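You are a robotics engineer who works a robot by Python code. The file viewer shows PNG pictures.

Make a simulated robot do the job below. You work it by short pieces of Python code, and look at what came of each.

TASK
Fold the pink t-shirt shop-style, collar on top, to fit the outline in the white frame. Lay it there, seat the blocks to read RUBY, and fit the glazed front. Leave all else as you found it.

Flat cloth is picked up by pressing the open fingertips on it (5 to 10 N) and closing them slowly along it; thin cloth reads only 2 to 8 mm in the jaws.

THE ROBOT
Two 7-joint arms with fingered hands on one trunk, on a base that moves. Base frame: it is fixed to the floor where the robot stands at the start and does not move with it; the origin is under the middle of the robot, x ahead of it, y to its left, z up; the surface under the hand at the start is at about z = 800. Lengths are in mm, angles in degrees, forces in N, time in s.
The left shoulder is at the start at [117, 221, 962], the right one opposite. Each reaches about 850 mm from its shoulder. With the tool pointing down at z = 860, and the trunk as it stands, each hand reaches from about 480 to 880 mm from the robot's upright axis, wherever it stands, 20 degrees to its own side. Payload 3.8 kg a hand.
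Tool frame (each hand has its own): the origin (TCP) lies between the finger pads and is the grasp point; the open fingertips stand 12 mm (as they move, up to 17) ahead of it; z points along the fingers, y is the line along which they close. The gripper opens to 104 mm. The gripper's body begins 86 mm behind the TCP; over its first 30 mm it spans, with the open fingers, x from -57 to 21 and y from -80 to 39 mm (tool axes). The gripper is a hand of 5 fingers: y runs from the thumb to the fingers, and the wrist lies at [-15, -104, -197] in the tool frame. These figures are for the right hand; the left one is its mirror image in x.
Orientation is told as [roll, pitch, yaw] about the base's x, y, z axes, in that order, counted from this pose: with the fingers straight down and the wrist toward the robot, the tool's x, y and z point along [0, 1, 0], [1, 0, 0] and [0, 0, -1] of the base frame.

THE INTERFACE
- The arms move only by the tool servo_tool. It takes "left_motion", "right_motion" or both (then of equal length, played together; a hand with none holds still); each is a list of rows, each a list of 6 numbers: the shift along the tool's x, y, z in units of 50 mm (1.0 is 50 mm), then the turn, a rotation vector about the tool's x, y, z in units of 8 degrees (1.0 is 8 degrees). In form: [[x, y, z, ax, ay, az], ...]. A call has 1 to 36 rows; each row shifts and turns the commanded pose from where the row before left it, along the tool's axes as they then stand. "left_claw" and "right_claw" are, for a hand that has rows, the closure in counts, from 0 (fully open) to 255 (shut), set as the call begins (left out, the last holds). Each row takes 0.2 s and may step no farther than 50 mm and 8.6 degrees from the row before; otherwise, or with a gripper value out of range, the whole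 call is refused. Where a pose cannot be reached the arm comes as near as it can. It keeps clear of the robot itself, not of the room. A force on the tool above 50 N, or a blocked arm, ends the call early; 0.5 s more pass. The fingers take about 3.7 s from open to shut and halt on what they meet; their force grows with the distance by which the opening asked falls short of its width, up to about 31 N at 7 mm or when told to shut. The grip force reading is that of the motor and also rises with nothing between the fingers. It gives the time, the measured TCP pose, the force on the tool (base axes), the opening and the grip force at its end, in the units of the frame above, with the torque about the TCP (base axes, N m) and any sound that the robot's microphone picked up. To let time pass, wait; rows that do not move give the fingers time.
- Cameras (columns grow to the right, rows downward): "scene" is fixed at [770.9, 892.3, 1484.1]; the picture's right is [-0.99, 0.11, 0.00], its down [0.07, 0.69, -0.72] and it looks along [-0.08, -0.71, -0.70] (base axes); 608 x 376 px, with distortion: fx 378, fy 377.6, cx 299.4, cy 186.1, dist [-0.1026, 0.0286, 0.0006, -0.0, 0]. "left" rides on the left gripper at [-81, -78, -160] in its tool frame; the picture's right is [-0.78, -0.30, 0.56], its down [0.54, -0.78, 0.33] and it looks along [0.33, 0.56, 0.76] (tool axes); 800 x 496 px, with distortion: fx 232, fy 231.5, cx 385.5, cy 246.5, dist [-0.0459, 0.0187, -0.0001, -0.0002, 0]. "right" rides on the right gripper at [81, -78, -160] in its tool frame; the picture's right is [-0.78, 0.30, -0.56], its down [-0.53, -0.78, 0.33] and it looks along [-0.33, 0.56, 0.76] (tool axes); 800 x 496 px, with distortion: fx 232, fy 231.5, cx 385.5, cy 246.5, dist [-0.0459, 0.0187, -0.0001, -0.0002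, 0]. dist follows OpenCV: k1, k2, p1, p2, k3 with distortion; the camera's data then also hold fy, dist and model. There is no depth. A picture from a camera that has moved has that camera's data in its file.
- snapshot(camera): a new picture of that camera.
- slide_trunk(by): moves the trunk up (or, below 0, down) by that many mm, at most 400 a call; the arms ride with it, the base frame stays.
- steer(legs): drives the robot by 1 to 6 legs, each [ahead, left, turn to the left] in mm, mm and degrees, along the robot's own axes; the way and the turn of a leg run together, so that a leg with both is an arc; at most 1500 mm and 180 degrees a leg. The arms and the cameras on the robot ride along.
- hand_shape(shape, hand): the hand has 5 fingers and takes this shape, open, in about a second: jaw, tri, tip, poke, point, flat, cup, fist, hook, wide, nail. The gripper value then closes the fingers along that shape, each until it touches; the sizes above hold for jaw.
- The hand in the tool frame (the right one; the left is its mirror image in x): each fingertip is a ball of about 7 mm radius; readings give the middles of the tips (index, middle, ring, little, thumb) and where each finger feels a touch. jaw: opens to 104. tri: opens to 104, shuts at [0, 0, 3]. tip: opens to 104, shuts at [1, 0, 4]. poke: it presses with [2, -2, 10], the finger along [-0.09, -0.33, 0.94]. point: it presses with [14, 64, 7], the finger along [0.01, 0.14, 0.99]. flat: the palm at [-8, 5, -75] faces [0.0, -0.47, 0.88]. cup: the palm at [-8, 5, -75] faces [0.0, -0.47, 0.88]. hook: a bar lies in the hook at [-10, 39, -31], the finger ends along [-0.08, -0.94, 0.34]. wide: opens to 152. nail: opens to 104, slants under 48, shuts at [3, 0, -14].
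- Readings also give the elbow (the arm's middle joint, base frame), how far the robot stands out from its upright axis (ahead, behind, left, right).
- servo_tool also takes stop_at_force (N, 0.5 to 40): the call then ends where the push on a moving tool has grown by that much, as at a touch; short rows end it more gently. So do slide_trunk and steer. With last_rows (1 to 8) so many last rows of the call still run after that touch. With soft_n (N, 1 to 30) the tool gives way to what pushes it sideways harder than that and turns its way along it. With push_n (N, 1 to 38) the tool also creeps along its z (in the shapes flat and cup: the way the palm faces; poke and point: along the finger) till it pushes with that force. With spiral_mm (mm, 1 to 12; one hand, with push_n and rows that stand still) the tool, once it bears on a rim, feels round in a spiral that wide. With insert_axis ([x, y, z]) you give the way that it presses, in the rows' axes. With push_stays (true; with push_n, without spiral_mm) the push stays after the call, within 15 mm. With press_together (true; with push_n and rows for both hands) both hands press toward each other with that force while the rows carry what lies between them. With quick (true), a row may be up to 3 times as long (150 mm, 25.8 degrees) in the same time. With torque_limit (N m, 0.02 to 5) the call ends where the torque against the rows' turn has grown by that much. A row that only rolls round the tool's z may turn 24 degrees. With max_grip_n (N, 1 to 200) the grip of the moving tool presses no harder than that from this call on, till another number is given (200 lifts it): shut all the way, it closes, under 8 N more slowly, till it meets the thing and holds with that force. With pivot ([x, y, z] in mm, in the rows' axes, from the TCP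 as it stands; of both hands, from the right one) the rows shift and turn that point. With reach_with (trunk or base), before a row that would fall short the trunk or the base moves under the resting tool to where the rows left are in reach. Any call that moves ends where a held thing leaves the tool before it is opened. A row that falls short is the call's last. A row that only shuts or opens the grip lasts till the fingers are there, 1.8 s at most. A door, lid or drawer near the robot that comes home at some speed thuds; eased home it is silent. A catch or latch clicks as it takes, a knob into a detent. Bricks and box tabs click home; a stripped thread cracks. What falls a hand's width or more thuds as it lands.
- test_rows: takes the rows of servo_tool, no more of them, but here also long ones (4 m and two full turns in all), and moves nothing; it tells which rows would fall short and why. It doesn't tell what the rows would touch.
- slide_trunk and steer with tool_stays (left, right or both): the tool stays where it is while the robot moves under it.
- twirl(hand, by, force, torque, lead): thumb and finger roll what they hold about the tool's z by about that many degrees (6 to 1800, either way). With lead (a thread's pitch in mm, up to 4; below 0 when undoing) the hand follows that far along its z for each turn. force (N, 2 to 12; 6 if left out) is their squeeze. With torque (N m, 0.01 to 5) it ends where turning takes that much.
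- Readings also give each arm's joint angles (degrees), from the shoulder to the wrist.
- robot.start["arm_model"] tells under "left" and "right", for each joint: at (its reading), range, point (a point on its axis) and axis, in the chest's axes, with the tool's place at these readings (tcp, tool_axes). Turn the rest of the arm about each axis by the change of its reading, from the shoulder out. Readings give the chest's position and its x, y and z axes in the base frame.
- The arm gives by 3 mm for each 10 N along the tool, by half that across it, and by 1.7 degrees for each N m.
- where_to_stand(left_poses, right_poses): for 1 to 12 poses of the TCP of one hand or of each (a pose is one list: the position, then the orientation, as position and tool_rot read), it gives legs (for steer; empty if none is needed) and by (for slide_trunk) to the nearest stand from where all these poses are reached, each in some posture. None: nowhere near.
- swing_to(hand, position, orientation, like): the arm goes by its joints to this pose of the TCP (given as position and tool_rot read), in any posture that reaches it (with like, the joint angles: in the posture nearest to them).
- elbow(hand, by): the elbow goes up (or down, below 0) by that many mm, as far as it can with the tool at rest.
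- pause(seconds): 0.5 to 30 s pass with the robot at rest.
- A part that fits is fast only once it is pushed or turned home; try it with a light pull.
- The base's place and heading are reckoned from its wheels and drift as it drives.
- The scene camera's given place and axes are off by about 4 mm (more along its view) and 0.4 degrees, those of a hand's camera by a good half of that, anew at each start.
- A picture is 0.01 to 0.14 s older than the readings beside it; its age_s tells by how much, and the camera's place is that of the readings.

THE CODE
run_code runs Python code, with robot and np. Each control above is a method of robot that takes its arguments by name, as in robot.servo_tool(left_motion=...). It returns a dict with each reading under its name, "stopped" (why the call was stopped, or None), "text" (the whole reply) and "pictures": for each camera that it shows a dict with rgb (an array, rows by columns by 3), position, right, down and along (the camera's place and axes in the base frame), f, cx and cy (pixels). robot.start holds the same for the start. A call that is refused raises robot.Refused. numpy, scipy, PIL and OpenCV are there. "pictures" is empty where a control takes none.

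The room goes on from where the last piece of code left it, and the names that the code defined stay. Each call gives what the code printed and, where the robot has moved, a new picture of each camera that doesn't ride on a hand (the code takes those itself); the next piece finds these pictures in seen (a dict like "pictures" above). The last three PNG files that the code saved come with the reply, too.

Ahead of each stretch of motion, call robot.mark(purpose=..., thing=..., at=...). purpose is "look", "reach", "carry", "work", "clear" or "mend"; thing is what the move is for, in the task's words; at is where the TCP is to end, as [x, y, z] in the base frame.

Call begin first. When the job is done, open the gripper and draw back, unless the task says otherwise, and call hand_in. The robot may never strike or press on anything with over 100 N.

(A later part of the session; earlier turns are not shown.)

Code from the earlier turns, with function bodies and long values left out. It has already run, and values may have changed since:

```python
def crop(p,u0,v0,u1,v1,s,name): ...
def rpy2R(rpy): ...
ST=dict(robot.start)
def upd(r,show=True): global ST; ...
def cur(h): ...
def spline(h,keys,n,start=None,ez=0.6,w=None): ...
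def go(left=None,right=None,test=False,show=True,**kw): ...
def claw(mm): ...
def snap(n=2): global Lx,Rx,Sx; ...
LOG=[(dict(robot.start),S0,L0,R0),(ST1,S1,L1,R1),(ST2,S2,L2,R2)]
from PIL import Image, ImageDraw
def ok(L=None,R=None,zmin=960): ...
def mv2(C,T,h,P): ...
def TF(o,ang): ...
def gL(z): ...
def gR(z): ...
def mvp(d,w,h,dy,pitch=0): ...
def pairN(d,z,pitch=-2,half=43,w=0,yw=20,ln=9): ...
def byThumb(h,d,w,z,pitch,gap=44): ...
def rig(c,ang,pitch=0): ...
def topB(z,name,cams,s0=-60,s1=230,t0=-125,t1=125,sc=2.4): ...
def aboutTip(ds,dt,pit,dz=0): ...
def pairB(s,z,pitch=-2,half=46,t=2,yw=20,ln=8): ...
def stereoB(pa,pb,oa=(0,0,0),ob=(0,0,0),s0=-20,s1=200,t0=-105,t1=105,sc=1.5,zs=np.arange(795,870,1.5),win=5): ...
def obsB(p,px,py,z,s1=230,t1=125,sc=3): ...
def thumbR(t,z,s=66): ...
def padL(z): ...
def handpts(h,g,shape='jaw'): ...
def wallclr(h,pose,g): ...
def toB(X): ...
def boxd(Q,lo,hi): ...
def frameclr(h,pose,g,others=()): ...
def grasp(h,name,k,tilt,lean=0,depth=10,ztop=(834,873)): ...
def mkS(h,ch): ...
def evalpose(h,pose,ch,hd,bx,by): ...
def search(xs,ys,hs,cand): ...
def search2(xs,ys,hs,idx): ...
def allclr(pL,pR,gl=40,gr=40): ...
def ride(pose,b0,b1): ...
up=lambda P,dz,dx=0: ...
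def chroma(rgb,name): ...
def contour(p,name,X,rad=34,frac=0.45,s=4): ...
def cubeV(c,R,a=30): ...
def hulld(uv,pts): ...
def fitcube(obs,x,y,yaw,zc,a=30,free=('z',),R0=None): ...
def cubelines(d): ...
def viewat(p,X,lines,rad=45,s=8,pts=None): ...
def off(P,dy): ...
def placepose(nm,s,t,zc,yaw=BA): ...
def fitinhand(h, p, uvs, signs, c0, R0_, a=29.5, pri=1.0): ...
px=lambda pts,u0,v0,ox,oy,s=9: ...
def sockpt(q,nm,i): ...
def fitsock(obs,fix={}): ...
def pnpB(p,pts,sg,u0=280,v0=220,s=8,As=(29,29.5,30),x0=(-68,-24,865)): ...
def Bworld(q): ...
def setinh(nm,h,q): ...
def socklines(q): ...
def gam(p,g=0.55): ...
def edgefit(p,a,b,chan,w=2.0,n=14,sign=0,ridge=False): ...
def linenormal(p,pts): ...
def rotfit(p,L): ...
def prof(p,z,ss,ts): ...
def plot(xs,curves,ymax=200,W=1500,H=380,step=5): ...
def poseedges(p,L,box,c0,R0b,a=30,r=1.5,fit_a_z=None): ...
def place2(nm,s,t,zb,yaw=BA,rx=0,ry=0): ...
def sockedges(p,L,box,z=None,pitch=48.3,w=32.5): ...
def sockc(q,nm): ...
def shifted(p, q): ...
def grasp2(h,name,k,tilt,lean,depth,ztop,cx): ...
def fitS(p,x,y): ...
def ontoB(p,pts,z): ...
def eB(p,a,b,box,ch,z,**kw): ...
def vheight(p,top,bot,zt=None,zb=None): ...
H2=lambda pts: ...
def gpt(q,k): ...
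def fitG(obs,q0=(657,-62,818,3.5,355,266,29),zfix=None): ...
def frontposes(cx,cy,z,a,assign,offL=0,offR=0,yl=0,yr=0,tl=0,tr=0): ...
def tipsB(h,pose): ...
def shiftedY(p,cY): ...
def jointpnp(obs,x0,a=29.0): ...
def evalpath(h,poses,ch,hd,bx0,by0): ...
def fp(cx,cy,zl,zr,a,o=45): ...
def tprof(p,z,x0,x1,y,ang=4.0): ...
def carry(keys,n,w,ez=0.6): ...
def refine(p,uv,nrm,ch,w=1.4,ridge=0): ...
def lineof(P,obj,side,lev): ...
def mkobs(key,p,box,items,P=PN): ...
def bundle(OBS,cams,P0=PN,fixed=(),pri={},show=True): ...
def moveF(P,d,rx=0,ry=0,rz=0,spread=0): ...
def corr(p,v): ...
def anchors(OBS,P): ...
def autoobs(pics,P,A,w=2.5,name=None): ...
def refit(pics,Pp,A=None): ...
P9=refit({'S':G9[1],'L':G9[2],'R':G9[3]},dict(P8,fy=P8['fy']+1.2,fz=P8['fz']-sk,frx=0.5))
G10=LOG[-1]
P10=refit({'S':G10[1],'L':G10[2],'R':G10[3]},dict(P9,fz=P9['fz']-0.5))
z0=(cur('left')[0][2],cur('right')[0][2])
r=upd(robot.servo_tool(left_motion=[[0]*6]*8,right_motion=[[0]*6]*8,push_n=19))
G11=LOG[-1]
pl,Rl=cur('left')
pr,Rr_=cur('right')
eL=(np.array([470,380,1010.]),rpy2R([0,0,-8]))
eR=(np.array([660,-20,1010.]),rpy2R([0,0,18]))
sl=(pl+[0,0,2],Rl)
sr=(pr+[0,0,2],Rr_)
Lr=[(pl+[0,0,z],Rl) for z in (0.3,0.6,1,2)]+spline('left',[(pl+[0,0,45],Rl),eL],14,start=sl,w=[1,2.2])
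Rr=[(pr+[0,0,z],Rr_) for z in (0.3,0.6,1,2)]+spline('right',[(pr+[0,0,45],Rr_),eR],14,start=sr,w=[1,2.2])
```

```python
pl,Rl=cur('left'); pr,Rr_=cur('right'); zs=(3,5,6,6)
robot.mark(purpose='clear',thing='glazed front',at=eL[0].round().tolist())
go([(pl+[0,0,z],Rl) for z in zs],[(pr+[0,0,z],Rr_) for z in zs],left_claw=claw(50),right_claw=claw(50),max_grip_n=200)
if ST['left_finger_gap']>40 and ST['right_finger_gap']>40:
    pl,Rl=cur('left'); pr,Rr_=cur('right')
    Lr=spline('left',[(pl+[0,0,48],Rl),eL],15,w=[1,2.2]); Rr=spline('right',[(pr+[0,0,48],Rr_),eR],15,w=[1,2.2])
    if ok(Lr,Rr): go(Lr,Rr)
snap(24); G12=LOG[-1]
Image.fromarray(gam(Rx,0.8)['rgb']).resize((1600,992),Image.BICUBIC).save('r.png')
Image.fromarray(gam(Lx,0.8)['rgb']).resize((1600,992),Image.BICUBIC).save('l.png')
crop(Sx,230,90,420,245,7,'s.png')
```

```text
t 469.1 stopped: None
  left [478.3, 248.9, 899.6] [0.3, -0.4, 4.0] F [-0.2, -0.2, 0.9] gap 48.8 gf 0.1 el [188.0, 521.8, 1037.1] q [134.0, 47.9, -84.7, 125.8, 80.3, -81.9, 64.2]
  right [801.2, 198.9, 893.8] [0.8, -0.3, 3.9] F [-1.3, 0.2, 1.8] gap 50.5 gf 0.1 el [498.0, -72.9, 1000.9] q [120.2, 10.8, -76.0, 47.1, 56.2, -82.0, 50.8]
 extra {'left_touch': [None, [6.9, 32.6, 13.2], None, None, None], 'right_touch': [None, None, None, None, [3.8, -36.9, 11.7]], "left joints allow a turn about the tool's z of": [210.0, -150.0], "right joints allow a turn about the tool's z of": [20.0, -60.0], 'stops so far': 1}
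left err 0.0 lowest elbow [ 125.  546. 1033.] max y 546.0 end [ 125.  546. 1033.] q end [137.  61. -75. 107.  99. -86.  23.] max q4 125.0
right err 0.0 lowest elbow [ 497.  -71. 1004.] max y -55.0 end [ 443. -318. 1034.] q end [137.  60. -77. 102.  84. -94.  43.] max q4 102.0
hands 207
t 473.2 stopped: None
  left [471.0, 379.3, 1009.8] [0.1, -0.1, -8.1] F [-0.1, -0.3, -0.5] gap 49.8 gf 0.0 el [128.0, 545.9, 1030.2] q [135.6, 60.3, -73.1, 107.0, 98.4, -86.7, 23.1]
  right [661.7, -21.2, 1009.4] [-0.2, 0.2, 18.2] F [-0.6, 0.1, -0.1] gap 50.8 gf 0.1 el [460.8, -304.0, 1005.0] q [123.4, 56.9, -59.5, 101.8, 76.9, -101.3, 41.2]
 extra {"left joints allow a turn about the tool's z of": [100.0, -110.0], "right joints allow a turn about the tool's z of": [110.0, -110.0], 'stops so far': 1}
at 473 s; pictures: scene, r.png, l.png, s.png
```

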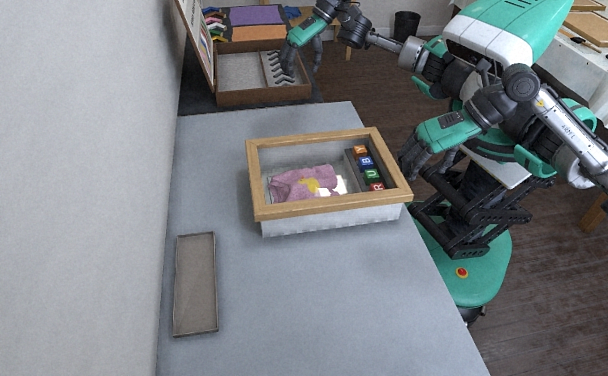

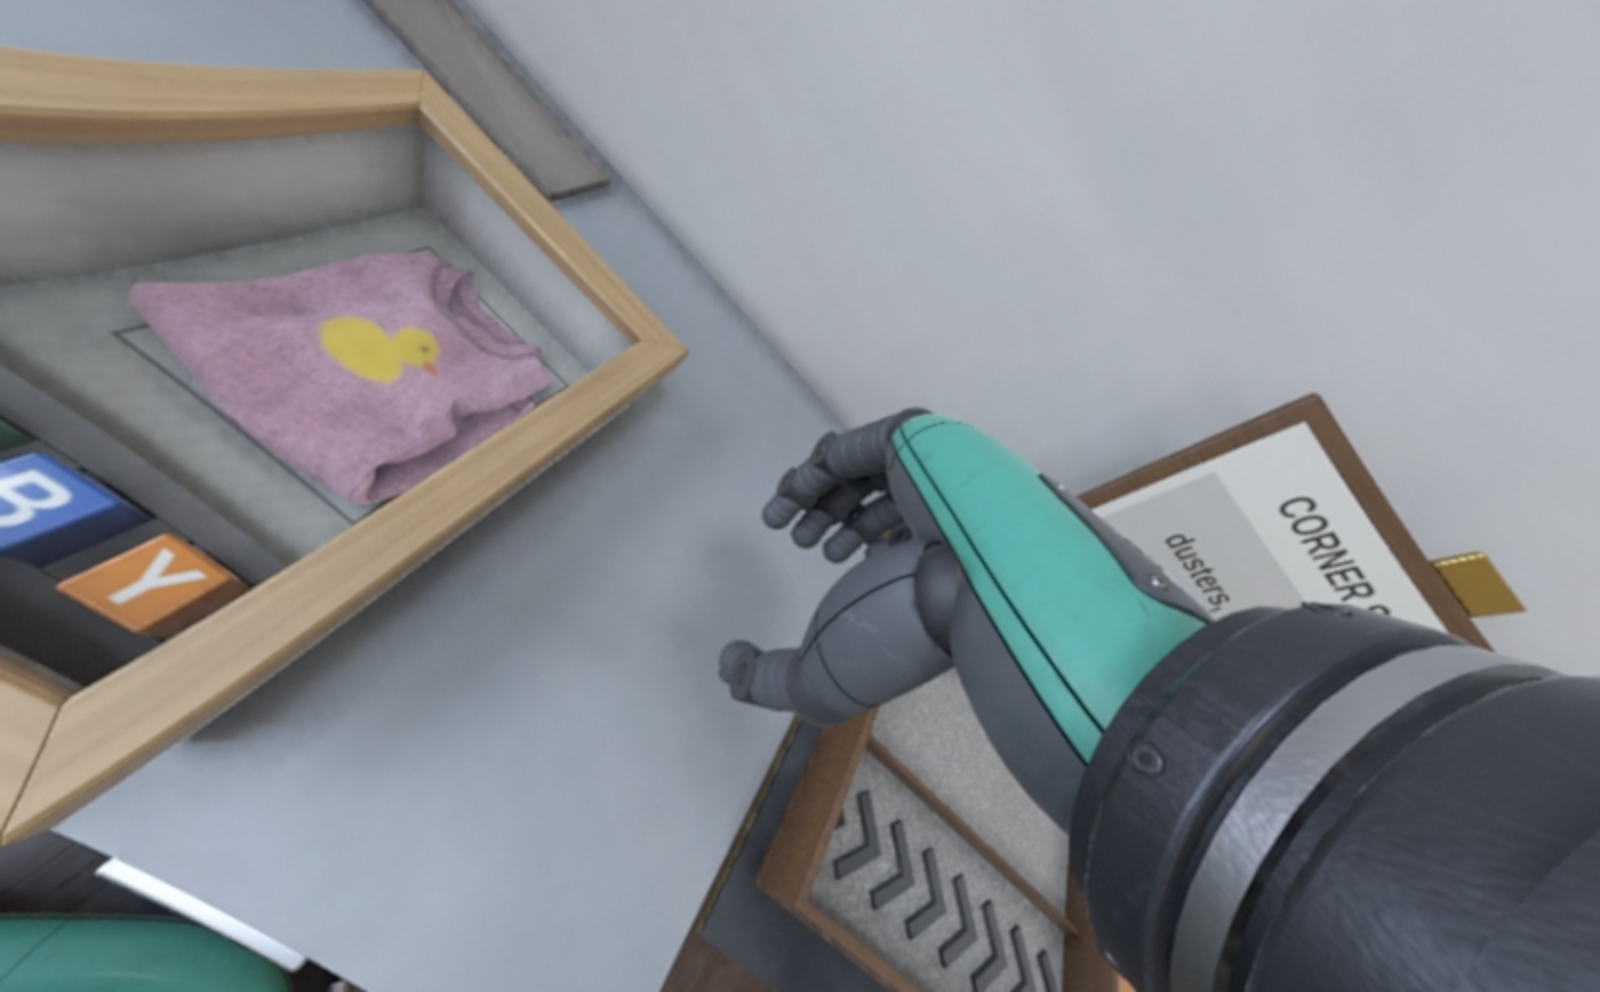

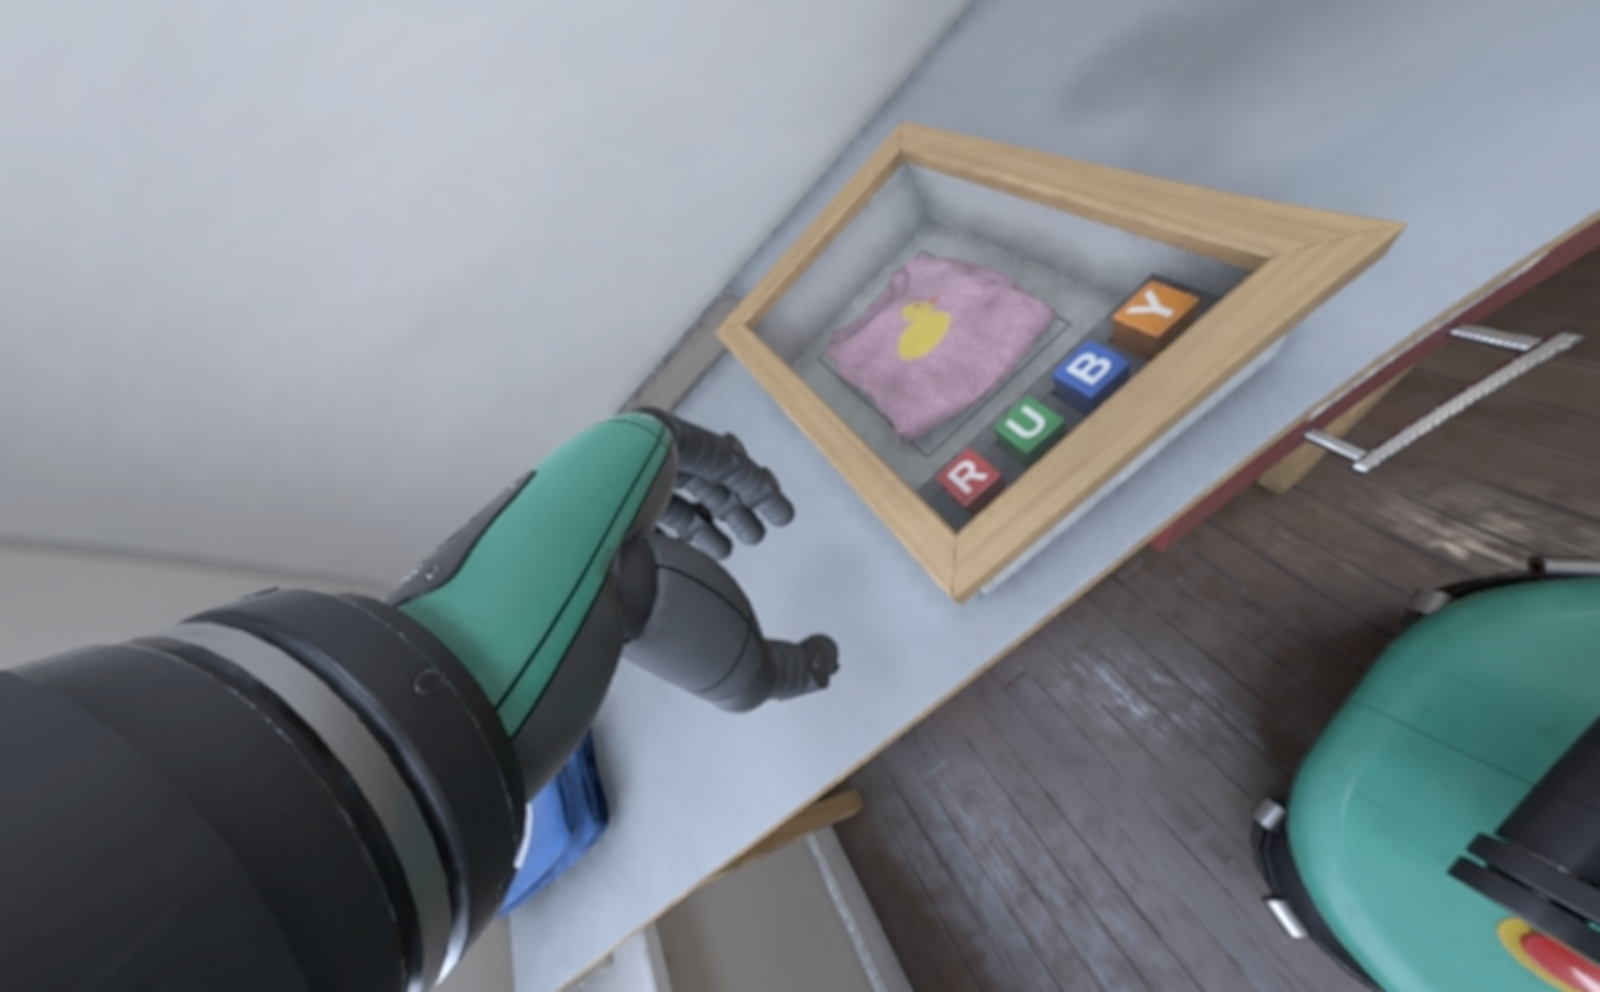

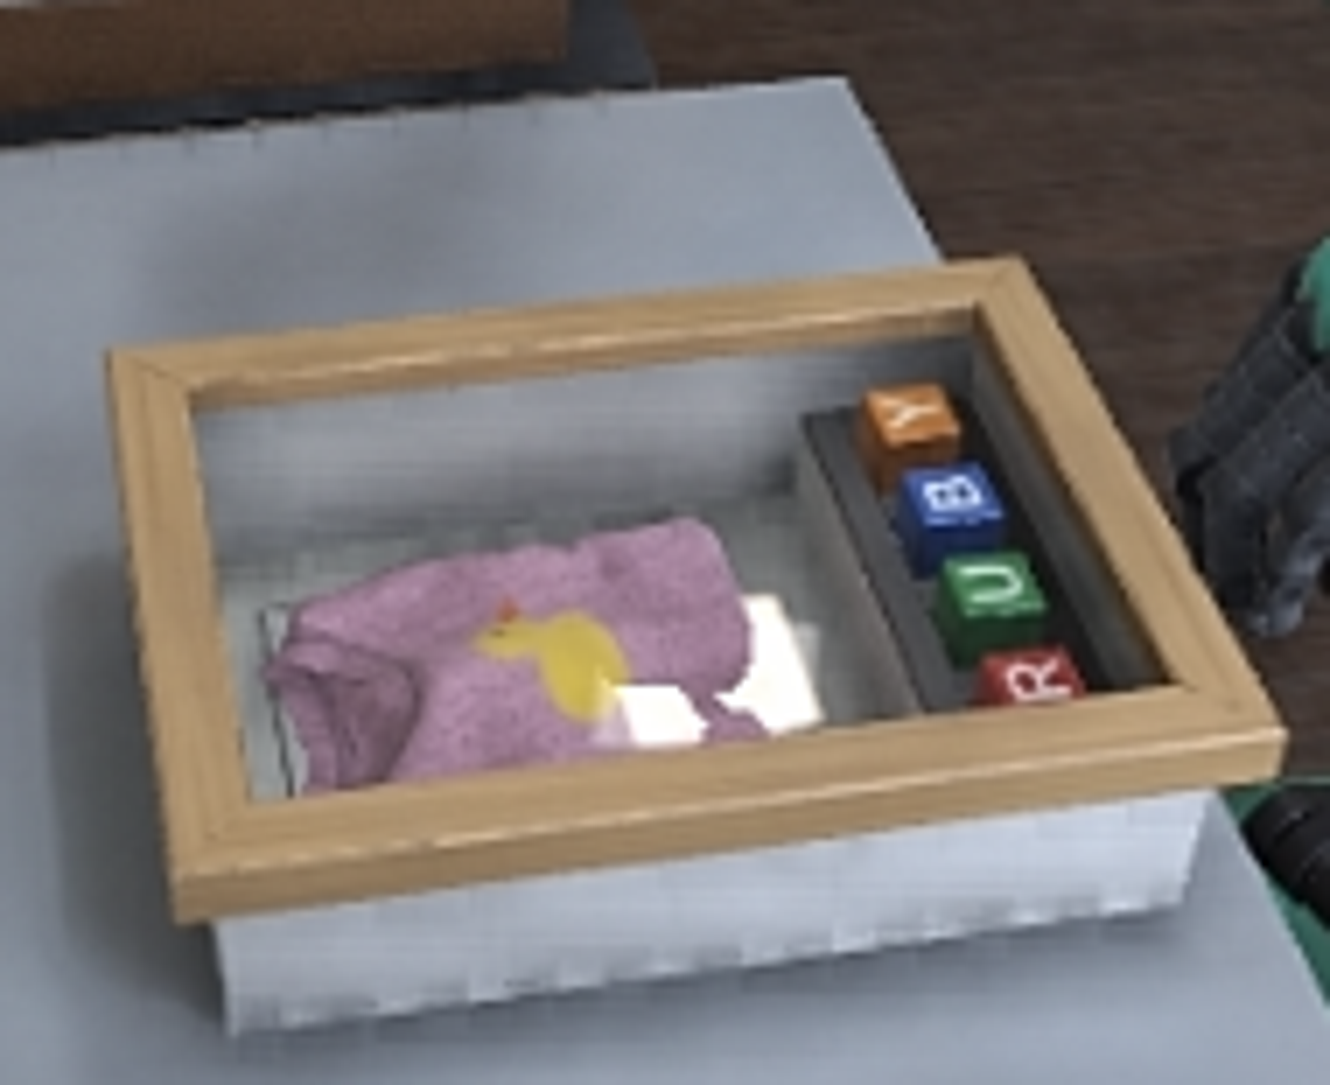

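```python
a=np.asarray(LOG[0][1]['rgb']).astype(np.uint8); b=np.asarray(Sx['rgb']).astype(np.uint8)
Image.fromarray(np.hstack([a[0:350,140:440],b[0:350,140:440]])).resize((1800,1050),Image.BICUBIC).save('s.png')
```

```text
at 473 s; pictures: s.png
```

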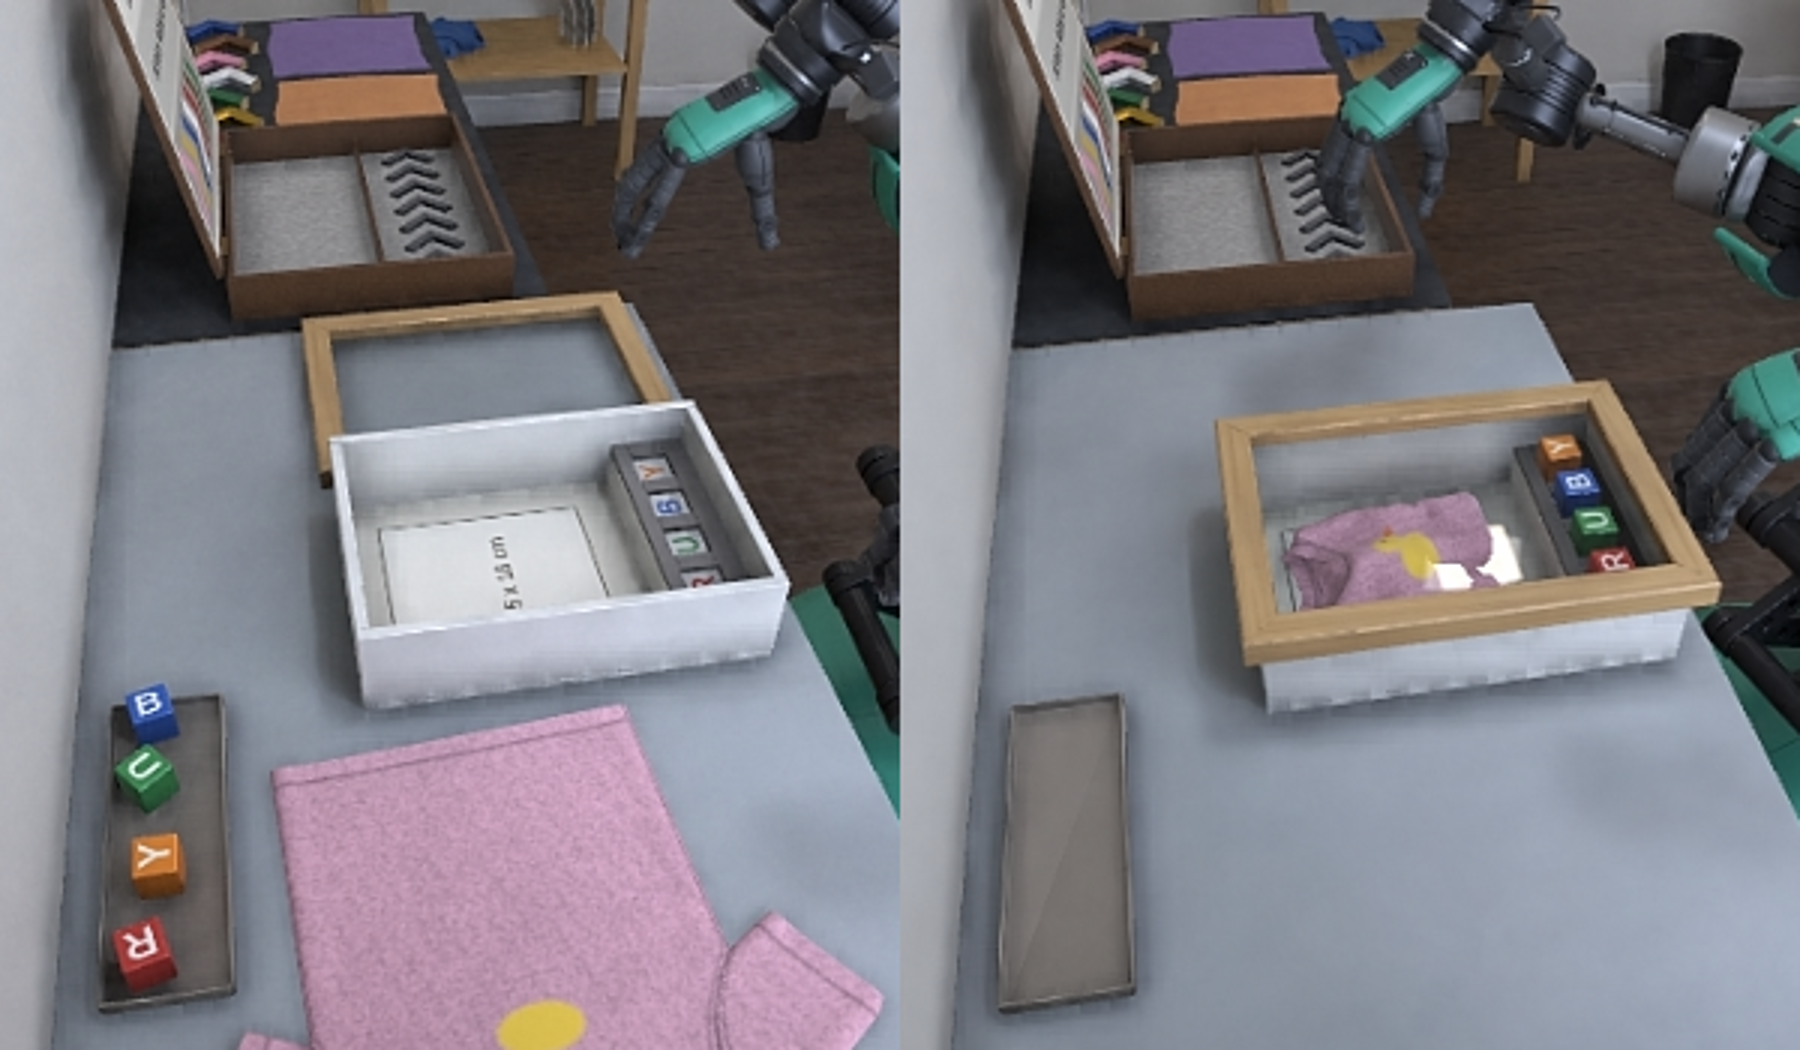

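Request:
hand_in()

```text
Handed in.
```

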